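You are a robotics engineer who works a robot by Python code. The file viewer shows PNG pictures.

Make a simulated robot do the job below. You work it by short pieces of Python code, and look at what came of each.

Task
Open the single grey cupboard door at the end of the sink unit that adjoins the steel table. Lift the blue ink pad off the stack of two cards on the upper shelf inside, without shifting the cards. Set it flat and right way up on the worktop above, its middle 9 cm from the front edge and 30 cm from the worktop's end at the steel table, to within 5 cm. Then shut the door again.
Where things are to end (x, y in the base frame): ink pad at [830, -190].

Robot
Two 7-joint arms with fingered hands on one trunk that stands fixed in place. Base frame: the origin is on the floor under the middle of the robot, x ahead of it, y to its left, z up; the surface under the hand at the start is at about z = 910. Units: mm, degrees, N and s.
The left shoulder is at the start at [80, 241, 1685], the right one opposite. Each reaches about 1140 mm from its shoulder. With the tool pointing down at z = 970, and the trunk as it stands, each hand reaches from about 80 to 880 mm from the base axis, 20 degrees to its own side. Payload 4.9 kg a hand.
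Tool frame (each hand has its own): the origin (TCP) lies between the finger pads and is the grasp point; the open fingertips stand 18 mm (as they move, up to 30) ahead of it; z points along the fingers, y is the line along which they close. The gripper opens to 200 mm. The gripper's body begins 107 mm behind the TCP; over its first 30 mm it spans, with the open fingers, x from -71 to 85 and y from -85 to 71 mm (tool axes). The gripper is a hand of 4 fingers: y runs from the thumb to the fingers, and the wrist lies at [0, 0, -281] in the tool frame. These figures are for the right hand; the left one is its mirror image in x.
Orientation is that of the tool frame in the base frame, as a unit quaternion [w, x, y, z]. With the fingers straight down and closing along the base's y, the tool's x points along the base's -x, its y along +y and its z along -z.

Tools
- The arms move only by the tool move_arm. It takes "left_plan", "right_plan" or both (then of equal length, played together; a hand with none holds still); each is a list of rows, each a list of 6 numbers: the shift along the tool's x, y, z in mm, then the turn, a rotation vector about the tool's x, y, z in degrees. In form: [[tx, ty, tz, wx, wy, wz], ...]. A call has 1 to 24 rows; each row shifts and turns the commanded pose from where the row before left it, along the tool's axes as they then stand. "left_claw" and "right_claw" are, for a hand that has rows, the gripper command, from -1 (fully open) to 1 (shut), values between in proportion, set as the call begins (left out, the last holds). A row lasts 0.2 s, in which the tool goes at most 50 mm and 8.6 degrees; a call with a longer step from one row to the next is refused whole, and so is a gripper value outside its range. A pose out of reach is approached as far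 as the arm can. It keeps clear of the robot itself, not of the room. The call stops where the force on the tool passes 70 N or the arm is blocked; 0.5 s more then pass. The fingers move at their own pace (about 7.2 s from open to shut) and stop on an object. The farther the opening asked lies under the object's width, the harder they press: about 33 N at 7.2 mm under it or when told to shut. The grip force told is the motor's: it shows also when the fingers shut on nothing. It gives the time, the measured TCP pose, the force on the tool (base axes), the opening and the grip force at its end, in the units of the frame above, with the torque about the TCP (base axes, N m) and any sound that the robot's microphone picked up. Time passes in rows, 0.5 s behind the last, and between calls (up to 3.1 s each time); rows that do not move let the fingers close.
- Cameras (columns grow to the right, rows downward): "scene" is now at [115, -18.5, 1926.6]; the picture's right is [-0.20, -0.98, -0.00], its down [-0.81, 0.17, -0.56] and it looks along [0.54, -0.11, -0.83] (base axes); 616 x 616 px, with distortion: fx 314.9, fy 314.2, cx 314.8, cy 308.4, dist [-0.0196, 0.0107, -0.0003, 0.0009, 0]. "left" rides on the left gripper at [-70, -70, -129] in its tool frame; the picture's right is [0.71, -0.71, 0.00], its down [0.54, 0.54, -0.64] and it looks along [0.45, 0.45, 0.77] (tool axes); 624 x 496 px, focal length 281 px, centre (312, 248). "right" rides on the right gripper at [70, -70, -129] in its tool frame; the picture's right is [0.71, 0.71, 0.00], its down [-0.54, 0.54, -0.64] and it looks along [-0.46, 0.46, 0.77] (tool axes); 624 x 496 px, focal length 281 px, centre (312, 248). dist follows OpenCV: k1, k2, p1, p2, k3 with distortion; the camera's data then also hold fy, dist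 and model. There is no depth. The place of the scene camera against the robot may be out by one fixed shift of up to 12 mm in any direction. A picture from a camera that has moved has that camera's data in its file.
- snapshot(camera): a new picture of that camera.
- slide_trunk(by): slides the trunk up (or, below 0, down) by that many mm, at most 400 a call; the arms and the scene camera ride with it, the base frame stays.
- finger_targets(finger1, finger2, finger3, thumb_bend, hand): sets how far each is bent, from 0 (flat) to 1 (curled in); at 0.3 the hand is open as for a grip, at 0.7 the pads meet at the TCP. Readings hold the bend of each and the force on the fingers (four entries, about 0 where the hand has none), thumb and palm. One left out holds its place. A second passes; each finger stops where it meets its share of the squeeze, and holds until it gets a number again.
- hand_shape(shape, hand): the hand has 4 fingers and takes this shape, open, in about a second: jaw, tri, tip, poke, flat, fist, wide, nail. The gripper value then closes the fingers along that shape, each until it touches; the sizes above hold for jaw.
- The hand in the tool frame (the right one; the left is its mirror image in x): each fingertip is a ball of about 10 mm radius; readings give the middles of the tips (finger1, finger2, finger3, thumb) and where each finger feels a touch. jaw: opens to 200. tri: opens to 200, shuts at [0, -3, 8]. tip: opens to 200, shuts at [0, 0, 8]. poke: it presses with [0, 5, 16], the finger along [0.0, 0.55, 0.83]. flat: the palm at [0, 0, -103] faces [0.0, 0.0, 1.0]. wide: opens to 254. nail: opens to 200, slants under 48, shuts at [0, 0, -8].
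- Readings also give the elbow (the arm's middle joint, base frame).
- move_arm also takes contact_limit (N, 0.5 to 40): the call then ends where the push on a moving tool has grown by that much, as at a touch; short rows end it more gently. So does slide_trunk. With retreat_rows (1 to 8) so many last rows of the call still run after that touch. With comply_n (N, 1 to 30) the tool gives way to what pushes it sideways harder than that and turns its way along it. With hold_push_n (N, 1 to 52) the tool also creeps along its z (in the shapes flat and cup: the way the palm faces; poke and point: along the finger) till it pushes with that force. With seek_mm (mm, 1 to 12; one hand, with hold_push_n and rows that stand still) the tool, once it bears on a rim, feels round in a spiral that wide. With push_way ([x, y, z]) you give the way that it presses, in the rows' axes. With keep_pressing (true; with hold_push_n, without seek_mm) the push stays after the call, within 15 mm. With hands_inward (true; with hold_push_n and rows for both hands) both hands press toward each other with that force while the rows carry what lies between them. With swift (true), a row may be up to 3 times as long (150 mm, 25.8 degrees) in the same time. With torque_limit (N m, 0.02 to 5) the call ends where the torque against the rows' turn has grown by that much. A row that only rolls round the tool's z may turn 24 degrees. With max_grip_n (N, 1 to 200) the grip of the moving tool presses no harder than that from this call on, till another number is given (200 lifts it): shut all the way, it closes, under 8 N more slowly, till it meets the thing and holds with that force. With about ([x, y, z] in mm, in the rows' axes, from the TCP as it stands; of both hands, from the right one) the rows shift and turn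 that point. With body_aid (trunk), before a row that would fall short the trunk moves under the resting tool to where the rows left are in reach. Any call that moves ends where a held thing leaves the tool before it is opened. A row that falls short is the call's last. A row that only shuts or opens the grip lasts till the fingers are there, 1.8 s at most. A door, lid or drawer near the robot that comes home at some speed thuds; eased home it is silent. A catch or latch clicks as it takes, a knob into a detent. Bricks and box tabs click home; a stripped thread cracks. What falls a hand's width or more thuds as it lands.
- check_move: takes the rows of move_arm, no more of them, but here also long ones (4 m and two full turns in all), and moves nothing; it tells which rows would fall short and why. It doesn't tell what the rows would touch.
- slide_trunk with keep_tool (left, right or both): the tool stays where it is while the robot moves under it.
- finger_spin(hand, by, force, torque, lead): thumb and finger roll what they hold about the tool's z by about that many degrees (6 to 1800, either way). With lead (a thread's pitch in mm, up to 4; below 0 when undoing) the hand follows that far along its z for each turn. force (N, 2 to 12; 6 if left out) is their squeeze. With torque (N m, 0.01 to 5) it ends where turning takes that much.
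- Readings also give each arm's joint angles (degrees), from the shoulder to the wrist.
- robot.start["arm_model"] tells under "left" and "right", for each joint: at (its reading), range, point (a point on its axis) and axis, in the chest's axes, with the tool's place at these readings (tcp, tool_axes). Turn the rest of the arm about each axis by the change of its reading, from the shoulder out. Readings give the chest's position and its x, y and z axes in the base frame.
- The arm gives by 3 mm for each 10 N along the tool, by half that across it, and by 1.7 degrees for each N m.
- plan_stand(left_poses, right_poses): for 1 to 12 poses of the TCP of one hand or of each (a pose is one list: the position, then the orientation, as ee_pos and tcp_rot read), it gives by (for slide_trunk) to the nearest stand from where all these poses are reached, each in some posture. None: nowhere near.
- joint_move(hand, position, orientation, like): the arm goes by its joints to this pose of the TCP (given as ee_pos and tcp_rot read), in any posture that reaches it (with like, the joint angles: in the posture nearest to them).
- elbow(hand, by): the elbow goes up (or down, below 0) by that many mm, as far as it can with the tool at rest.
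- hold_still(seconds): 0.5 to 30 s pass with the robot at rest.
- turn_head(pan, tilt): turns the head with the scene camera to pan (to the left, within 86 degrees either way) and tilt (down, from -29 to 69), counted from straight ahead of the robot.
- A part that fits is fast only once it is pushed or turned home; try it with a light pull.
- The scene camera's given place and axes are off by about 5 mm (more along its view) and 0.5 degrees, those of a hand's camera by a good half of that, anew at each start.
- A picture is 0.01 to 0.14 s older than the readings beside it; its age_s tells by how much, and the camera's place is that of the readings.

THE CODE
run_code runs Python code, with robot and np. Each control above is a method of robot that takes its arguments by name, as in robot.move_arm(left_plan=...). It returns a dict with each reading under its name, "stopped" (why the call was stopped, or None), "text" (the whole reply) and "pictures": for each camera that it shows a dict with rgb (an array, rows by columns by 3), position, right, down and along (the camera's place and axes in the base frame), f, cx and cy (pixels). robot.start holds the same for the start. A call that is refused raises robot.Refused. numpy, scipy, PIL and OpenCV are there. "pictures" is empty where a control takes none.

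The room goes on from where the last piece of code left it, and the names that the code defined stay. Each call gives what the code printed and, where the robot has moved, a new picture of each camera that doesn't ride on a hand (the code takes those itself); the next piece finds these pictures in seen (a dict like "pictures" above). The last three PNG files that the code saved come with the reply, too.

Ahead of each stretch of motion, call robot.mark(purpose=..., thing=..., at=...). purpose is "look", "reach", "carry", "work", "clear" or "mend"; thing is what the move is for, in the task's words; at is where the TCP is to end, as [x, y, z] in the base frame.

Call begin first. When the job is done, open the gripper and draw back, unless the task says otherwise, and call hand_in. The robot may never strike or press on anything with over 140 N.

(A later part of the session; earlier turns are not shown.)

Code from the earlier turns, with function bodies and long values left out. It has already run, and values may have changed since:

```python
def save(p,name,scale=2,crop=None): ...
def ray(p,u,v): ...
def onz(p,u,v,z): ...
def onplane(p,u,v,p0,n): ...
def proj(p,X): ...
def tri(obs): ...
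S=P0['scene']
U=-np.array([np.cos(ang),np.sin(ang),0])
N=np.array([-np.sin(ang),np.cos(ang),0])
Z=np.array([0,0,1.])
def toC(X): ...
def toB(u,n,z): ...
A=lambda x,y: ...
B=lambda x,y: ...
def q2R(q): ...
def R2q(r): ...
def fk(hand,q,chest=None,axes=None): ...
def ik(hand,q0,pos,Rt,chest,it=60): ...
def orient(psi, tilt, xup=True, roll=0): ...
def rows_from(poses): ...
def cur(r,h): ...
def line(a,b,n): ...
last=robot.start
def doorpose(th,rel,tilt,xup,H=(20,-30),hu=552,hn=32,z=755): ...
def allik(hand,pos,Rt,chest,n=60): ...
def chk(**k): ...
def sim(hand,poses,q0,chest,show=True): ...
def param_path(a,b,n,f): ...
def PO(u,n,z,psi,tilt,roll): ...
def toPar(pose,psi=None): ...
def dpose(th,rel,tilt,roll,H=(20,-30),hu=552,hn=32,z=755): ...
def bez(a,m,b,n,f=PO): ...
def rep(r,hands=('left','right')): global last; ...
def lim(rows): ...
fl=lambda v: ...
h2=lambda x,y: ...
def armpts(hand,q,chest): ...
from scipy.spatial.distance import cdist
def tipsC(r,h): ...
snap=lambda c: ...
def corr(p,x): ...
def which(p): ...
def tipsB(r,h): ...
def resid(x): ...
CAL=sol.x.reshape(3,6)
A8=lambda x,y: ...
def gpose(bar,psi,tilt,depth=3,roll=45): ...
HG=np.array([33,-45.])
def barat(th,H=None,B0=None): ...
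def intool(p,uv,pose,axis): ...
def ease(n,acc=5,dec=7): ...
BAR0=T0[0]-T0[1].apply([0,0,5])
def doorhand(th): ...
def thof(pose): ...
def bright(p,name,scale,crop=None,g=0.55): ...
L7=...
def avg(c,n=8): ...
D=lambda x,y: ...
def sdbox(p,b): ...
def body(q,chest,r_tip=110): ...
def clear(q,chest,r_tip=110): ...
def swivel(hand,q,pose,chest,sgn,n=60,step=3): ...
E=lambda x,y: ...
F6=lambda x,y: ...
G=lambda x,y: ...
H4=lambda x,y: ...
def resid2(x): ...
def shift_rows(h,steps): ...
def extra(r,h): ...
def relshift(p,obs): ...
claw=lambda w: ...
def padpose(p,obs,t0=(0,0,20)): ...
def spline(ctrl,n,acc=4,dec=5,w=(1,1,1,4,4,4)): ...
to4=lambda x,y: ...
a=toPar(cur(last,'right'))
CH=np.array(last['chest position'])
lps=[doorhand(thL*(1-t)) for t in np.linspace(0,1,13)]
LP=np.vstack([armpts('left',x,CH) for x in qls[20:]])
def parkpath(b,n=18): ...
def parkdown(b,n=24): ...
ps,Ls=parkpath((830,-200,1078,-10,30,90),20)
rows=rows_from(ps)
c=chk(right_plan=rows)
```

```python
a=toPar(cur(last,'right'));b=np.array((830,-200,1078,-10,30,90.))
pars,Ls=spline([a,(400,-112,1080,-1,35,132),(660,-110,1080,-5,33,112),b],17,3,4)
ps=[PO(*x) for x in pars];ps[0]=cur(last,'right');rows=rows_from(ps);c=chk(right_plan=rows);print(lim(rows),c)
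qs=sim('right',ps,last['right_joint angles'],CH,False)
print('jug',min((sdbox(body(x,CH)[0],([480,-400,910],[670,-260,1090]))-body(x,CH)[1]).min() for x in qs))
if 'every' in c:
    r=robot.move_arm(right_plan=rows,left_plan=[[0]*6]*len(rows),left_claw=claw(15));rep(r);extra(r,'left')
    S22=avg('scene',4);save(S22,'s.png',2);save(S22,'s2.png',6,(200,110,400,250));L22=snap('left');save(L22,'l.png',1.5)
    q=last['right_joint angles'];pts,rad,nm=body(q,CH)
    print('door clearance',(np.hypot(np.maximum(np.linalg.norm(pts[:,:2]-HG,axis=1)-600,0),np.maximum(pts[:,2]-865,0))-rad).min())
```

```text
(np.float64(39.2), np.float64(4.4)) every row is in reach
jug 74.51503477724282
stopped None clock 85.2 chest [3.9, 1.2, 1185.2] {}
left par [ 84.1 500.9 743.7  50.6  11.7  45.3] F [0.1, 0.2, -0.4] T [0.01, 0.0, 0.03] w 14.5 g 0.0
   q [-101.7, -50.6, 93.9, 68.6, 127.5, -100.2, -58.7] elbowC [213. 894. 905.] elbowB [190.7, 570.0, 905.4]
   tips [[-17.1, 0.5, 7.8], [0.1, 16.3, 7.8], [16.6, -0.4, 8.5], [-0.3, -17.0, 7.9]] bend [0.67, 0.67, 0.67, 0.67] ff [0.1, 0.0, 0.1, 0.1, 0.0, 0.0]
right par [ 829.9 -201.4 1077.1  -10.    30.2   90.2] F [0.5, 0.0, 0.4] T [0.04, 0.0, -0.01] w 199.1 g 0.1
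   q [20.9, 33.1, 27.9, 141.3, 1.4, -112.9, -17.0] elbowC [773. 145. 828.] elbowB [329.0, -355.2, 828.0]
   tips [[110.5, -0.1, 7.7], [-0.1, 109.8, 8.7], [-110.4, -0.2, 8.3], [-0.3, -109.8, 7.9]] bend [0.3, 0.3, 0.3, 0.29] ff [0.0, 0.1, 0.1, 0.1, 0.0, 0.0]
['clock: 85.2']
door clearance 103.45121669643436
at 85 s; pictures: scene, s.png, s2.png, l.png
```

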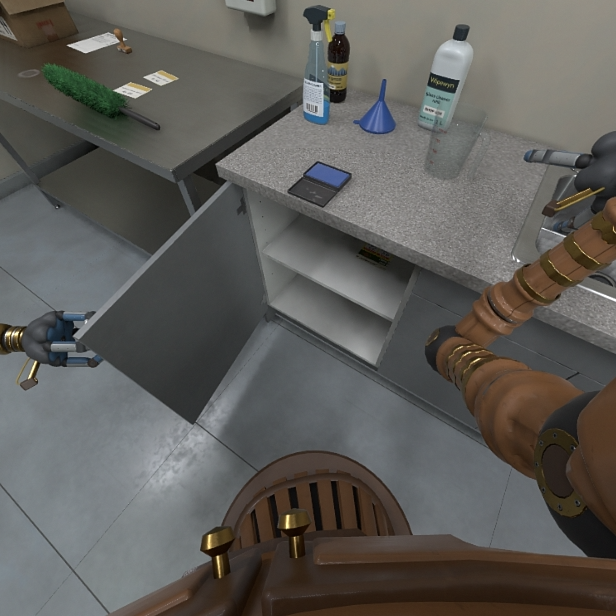

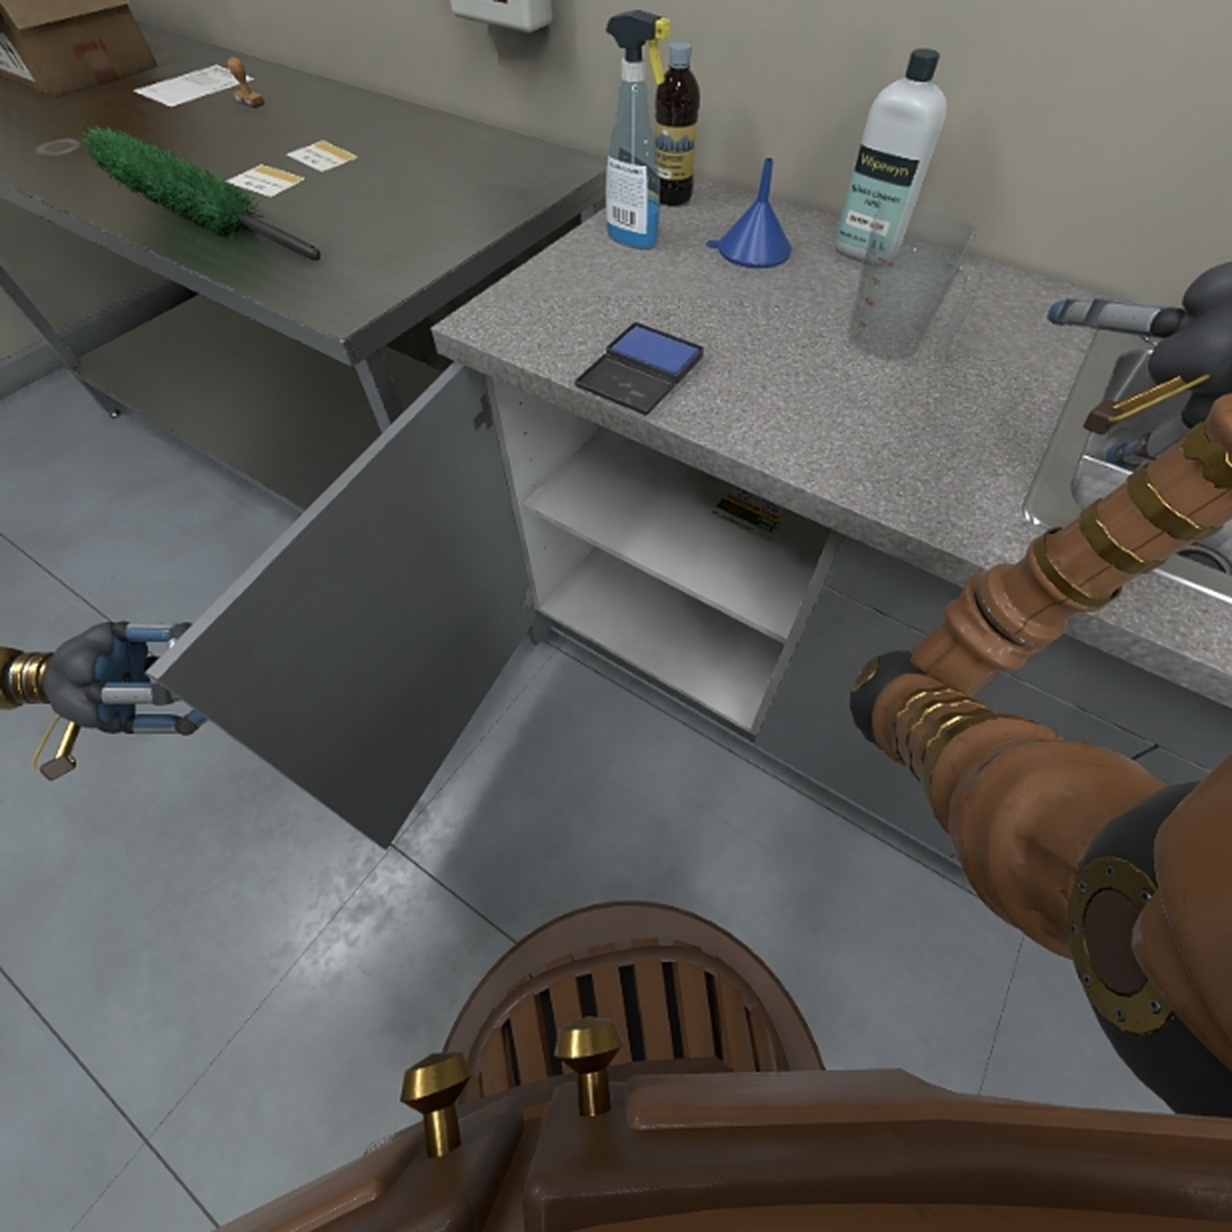

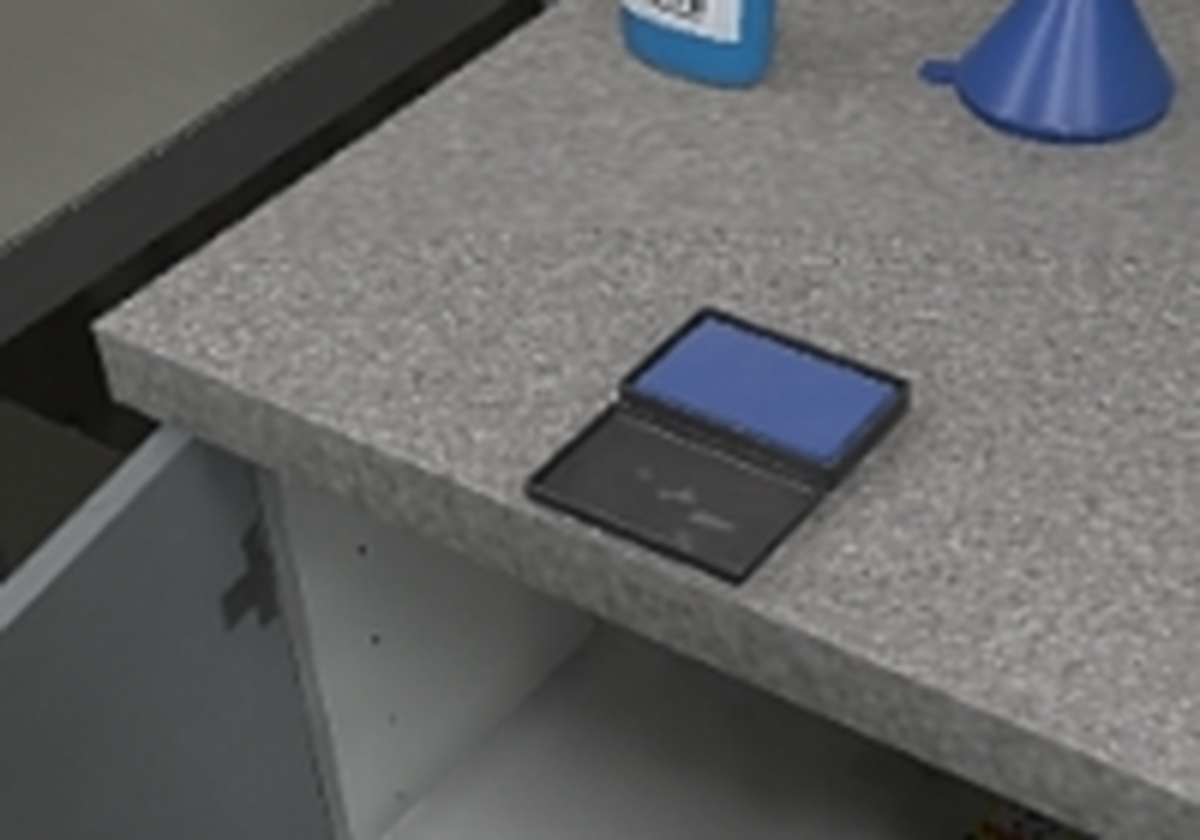

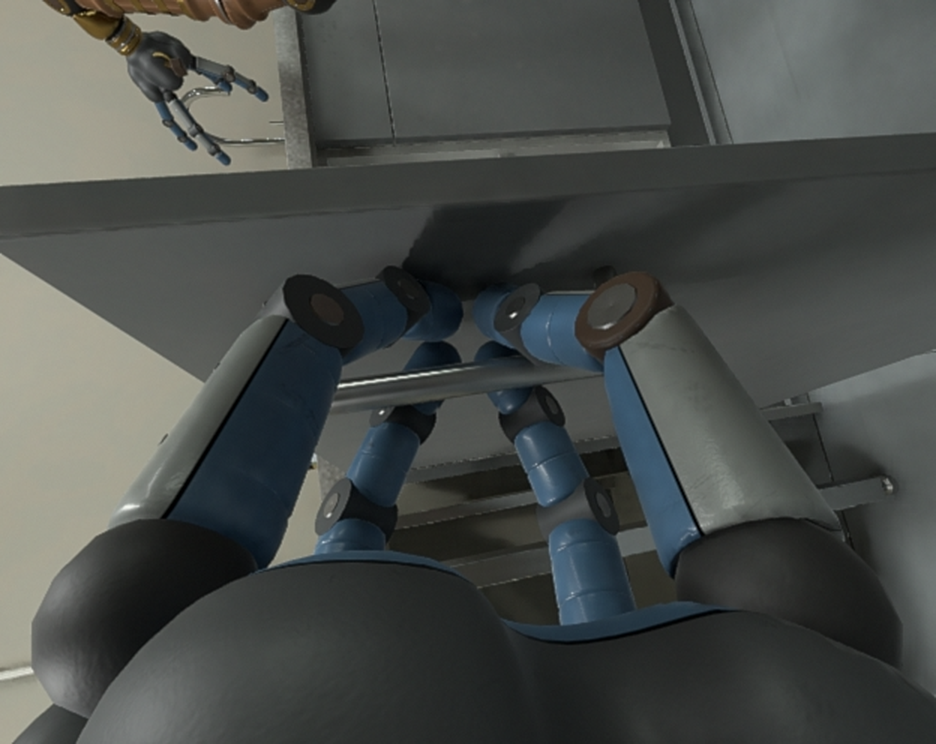

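```python
S22c=corr(S22,CAL[0]);K6=lambda x,y:(200+x/6-.5,110+y/6-.5)
cs=np.array([onz(S22c,*K6(*xy),z) for xy,z in [((525,495),911),((737,585),911),((912,382),926),((706,306),926)]])
corner=onz(S22c,*K6(92,324),910);e2=onz(S22c,*K6(1198,762),910);ud=(e2-corner)/np.linalg.norm(e2-corner);nd=np.cross(Z,ud)
mid=cs.mean(0);print(toC(cs),'middle',mid,'from end',(mid-corner)@ud,'from front',(mid-corner)@nd)
print('tray middle',onz(S22c,*K6(767,389),926))
def closehand(th): return gpose(barat(th,B0=BAR0),12+th*(38.6/80),11.8,5,45.2)
thL,dr=thof(cur(last,'left'))
ps=[closehand(thL+(1.5-thL)*t) for t in ease(24,4,7)];ps[0]=cur(last,'left');rows=rows_from(ps)
c=chk(left_plan=rows_from(ps[::2]+[closehand(-2.5)]));print(lim(rows),c,toPar(ps[-1]))
if 'every' in c and np.linalg.norm(mid[:2]-[830,-190])<25:
    robot.mark(purpose='work',thing='grey cupboard door',at=fl(closehand(-1.8)[0]))
    r=robot.move_arm(left_plan=rows,comply_n=10);rep(r);extra(r,'left')
    S23=snap('scene');save(S23,'s.png',6,(300,220,480,400));L23=snap('left');save(L23,'l.png',1.5)
```

```text
[[ 251.975   -7.865  911.   ]
 [ 358.732   -7.679  911.   ]
 [ 360.532 -148.155  926.   ]
 [ 254.025 -147.514  926.   ]] middle [ 815.841 -180.456  918.5  ] from end 299.6718641797255 from front 67.0854267631264
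tray middle [ 835.327 -205.165  926.   ]
(np.float64(40.6), np.float64(2.0)) every row is in reach [581.316  13.538 742.303  12.724  11.8    45.2  ]
stopped None clock 90.5 chest [3.8, -2.7, 1184.5] {}
left par [584.4  12.3 742.1  12.7  11.4  45.2] F [4.9, -2.0, 0.1] T [-0.04, -0.04, -0.08] w 14.5 g 0.1
   q [-52.9, 0.9, 8.5, 103.3, 27.3, -28.5, 17.5] elbowC [526. 690. 737.] elbowB [115.7, 203.8, 737.2]
   tips [[-17.1, 0.5, 7.8], [-0.1, 18.0, 7.9], [19.8, 2.0, 8.9], [-0.3, -17.0, 7.9]] bend [0.67, 0.67, 0.66, 0.67] ff [0.1, 0.7, 4.1, 0.0, 0.1, 0.0]
right par [ 831.6 -202.6 1075.5  -10.1   30.3   90.4] F [0.2, 0.1, -0.1] T [0.04, -0.01, -0.01] w 199.1 g 0.1
   q [20.8, 33.2, 27.8, 141.4, 1.2, -113.0, -17.0] elbowC [775. 143. 831.] elbowB [329.2, -358.9, 830.7]
   tips [[110.5, -0.1, 7.7], [-0.1, 109.8, 8.7], [-110.4, -0.2, 8.3], [-0.3, -109.8, 7.9]] bend [0.3, 0.3, 0.3, 0.29] ff [0.0, 0.0, 0.0, 0.0, 0.1, 0.0]
['clock: 90.5', 'left_touch: [-, [-3.5, 15.1, 0.5], [14.2, -3.9, 5.2], -]']
at 90 s; pictures: scene, s.png, l.png
```

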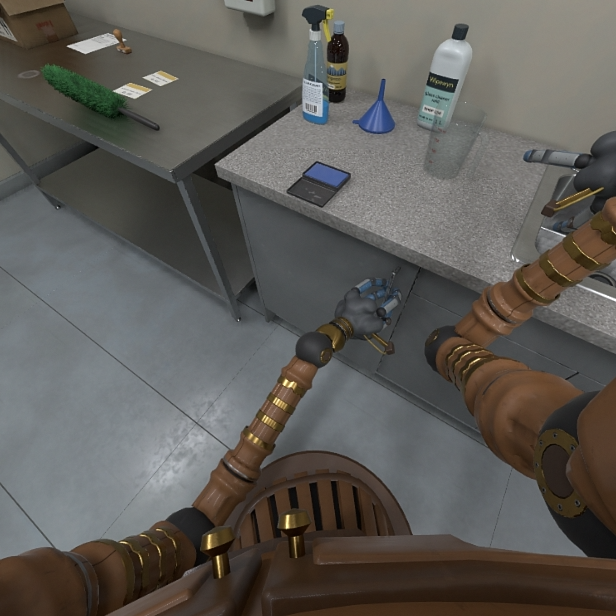

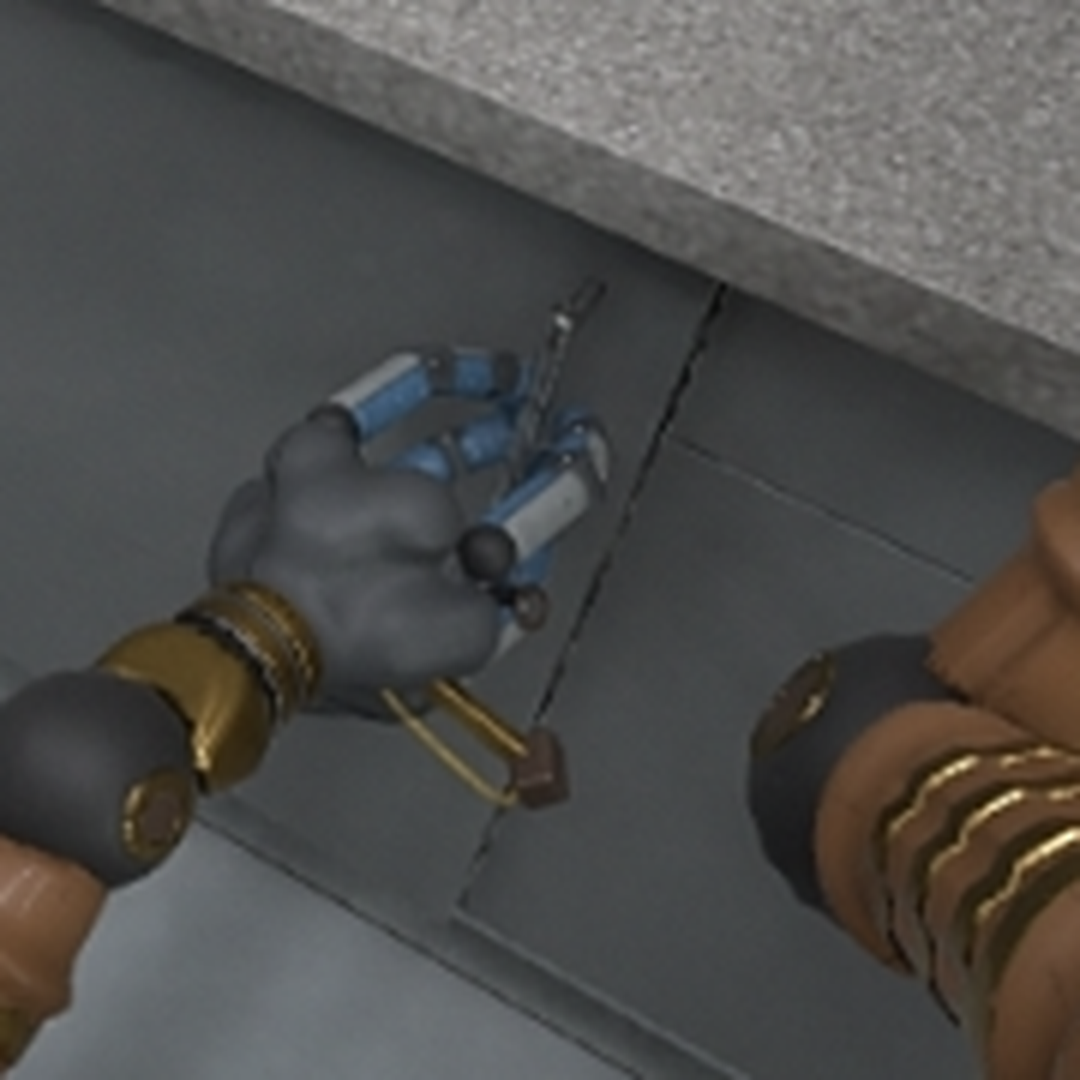

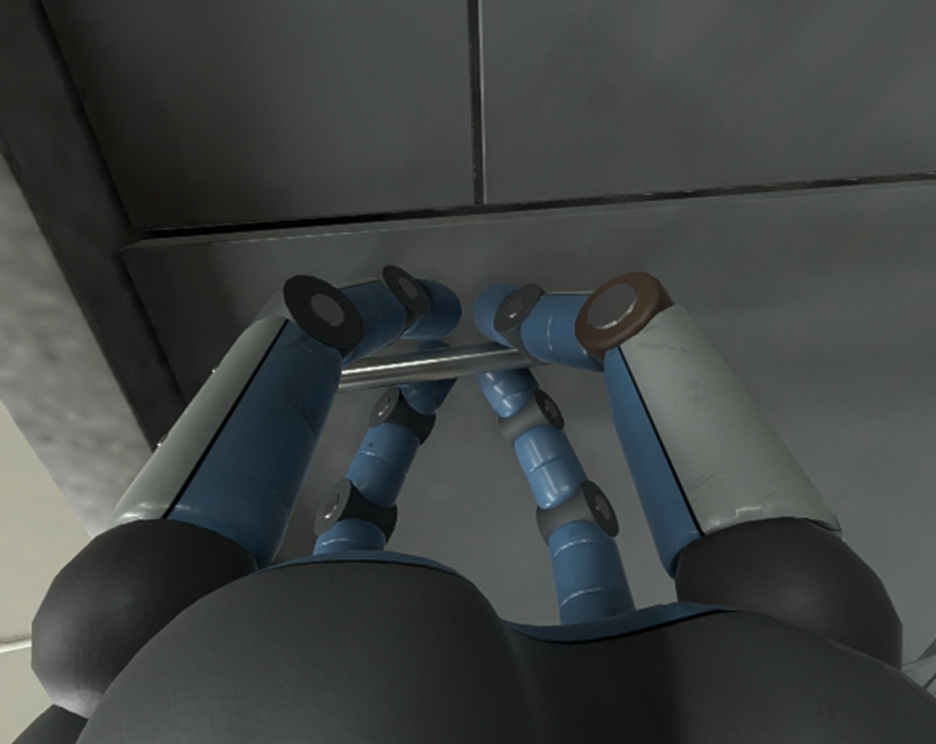

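```python
r=robot.move_arm(left_plan=shift_rows('left',[(-0.4,-4,0)]*6+[(0,-2,0)]*7),contact_limit=9);rep(r,['left']);extra(r,'left');print(tipsC(last,'left'))
L24=snap('left');save(L24,'l.png',1.5)
```

```text
stopped stopped in row 13 (left hand): the force on the tool changed by as much as was asked; the commanded pose now lies on the row's line, as far along as the tool got clock 93.7 chest [3.3, -2.3, 1184.4] {'heard': 'click'}
left par [581.7 -18.2 741.1  12.7  11.8  45.2] F [-2.7, 3.8, 0.4] T [-0.02, 0.0, 0.06] w 14.5 g 0.0
   q [-52.2, 4.9, 8.5, 98.8, 28.5, -28.6, 15.8] elbowC [531. 661. 743.] elbowB [132.5, 179.0, 743.0]
   tips [[-17.1, 0.5, 7.8], [0.3, 14.7, 7.4], [17.4, -0.5, 8.0], [-0.3, -17.0, 7.9]] bend [0.67, 0.69, 0.67, 0.67] ff [0.0, 4.0, 0.0, 0.0, 0.0, 0.1]
['clock: 93.7', 'left_touch: [-, [4.2, 14.1, 18.2], -, -]', 'heard: click', "stopped in row 13 (left hand): the force on the tool changed by as much as was asked; the commanded pose now lies on the row's line, as far along as the tool got"]
[[595.421 -25.57  751.657]
 [573.43  -29.66  749.593]
 [571.155 -26.002 727.115]
 [594.764 -20.75  727.891]]
at 94 s; pictures: scene, l.png
```

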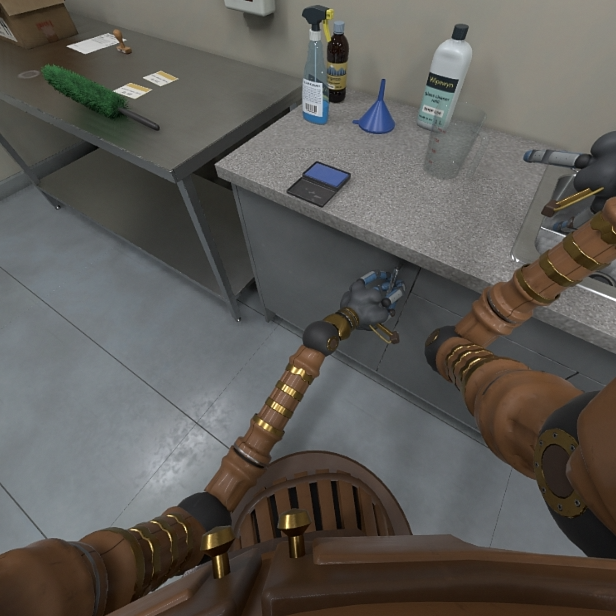

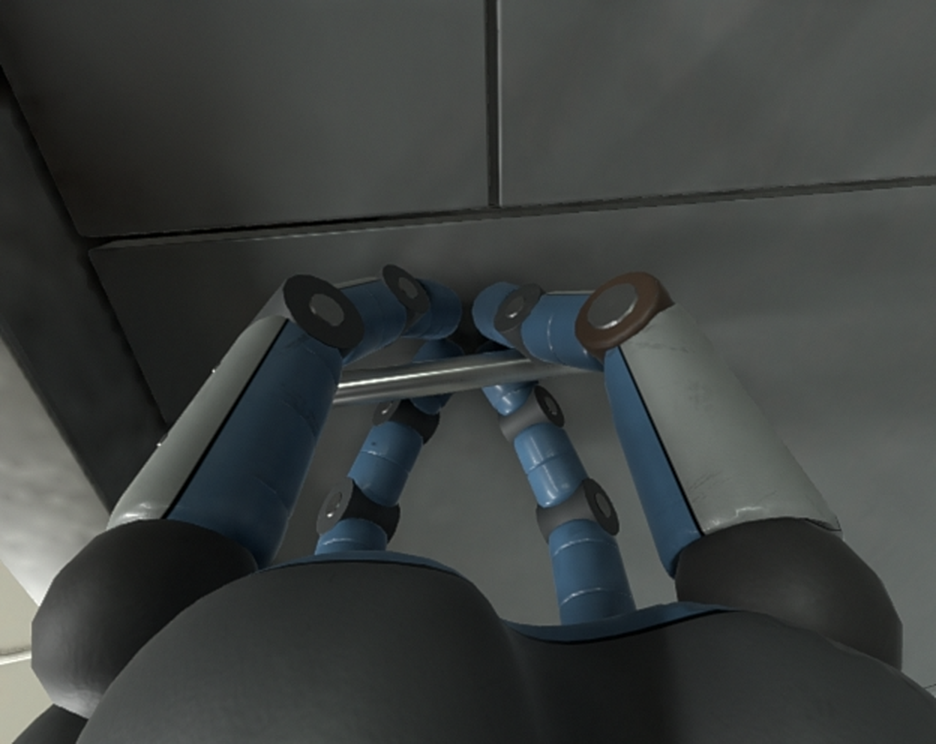

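```python
steps=[(0,2.5,0)]+[(0,1.4,0)]*7+[(0,4,0),(0,8,0),(0,13,0),(-3,18,0),(-7,22,0),(-10,22,0),(-10,20,0),(-8,14,0),(-4,7,0)]
rows=shift_rows('left',steps);c=chk(left_plan=rows);print(c)
tot=np.sum(steps,0)
if 'every' in c:
    robot.mark(purpose='clear',thing='handle of the grey cupboard door',at=fl(cur(last,'left')[0]+U*tot[0]+N*tot[1]))
    r=robot.move_arm(left_plan=rows,left_claw=-1);rep(r);extra(r,'left')
    S25=avg('scene',4);L25=snap('left');save(S25,'s.png',2);save(L25,'l.png',2)
    print('bar ends if shut',proj(corr(L25,CAL[1]),[toB(582,1,828.4),toB(582,0,659.7)])*2+1)
```

```text
every row is in reach
stopped None clock 98.3 chest [2.8, -2.7, 1184.9] {}
left par [536.3 119.  739.9  12.7  11.8  45.2] F [0.5, 0.2, 0.1] T [-0.01, -0.02, -0.03] w 199.3 g 0.1
   q [-50.5, -12.7, 11.3, 116.2, 37.6, -30.6, 10.1] elbowC [513. 798. 737.] elbowB [47.8, 288.7, 737.4]
   tips [[-109.4, -0.5, 8.9], [-0.5, 110.0, 7.8], [110.4, 0.0, 7.8], [0.0, -109.8, 9.8]] bend [0.3, 0.3, 0.3, 0.3] ff [0.0, 0.0, 0.1, 0.1, 0.1, 0.1]
right par [ 831.5 -202.5 1075.6  -10.1   30.3   90.4] F [0.3, -0.1, -0.1] T [0.02, 0.02, 0.01] w 199.1 g 0.1
   q [20.8, 33.1, 27.8, 141.2, 1.2, -112.8, -17.0] elbowC [774. 142. 830.] elbowB [330.9, -358.5, 830.1]
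   tips [[110.5, -0.1, 7.7], [-0.1, 109.8, 8.7], [-110.4, -0.2, 8.3], [-0.3, -109.8, 7.9]] bend [0.3, 0.3, 0.3, 0.29] ff [0.1, 0.1, 0.0, 0.0, 0.0, 0.0]
['clock: 98.3']
bar ends if shut [[348.277 279.603]
 [736.637 251.816]]
at 98 s; pictures: scene, s.png, l.png
```

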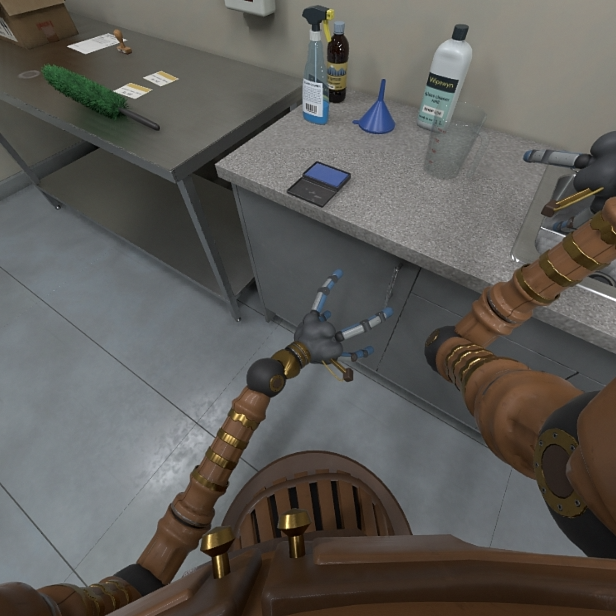

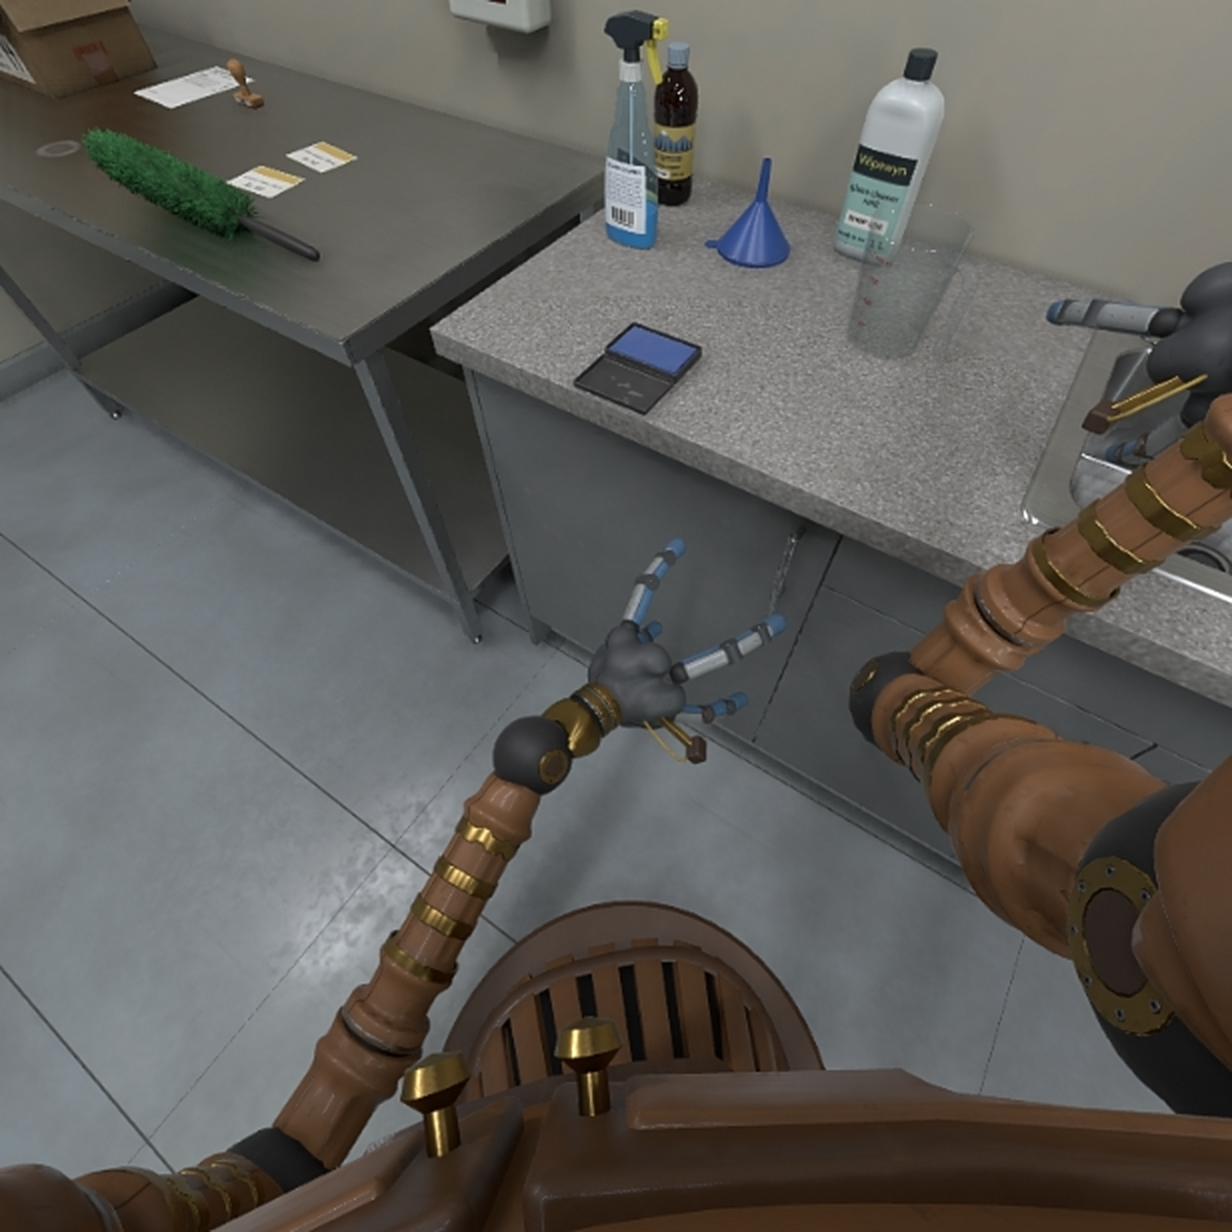

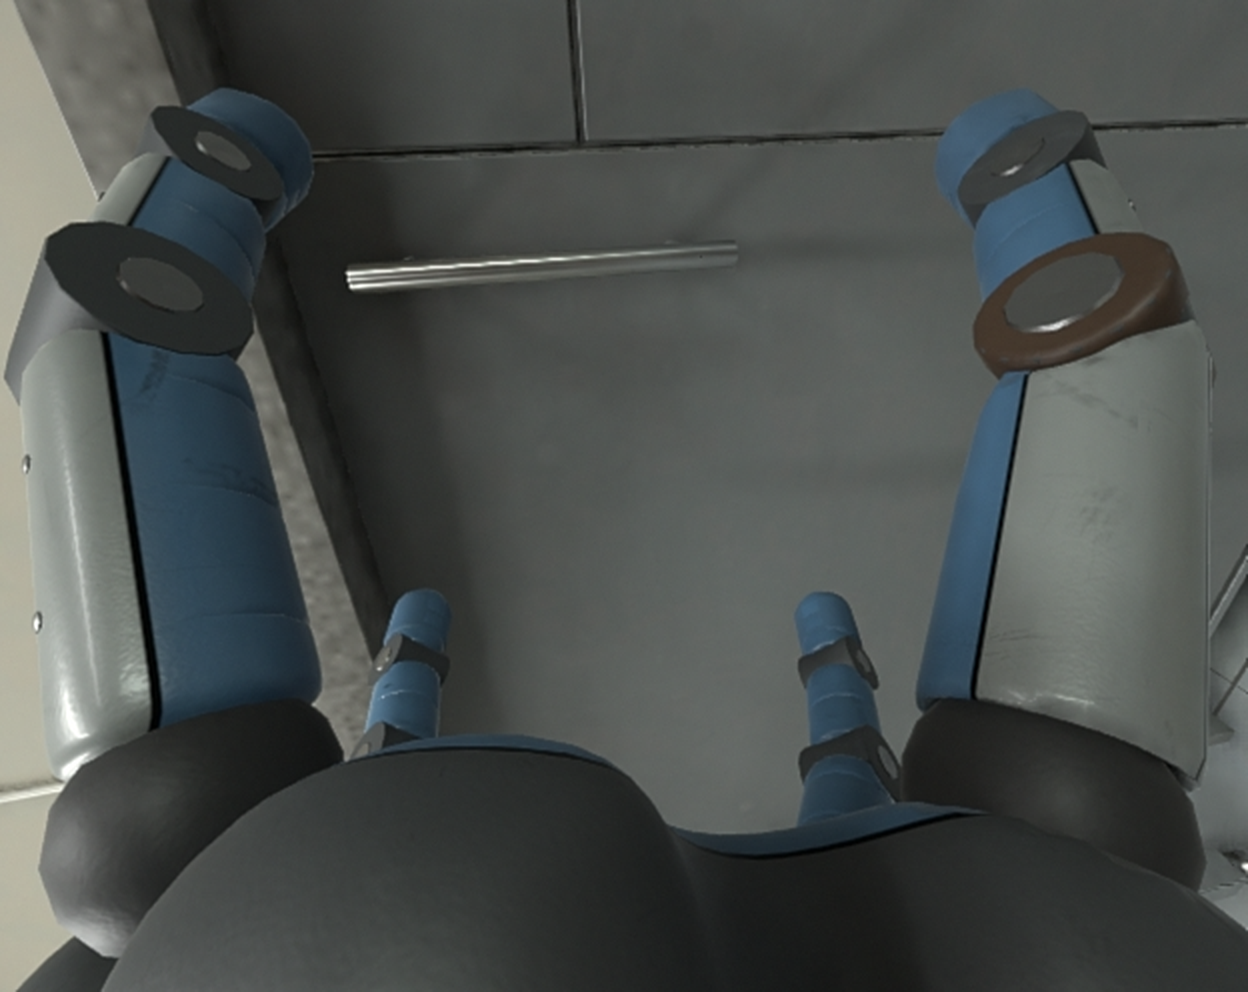

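Request:
hand_in()

```text
Handed in.
```

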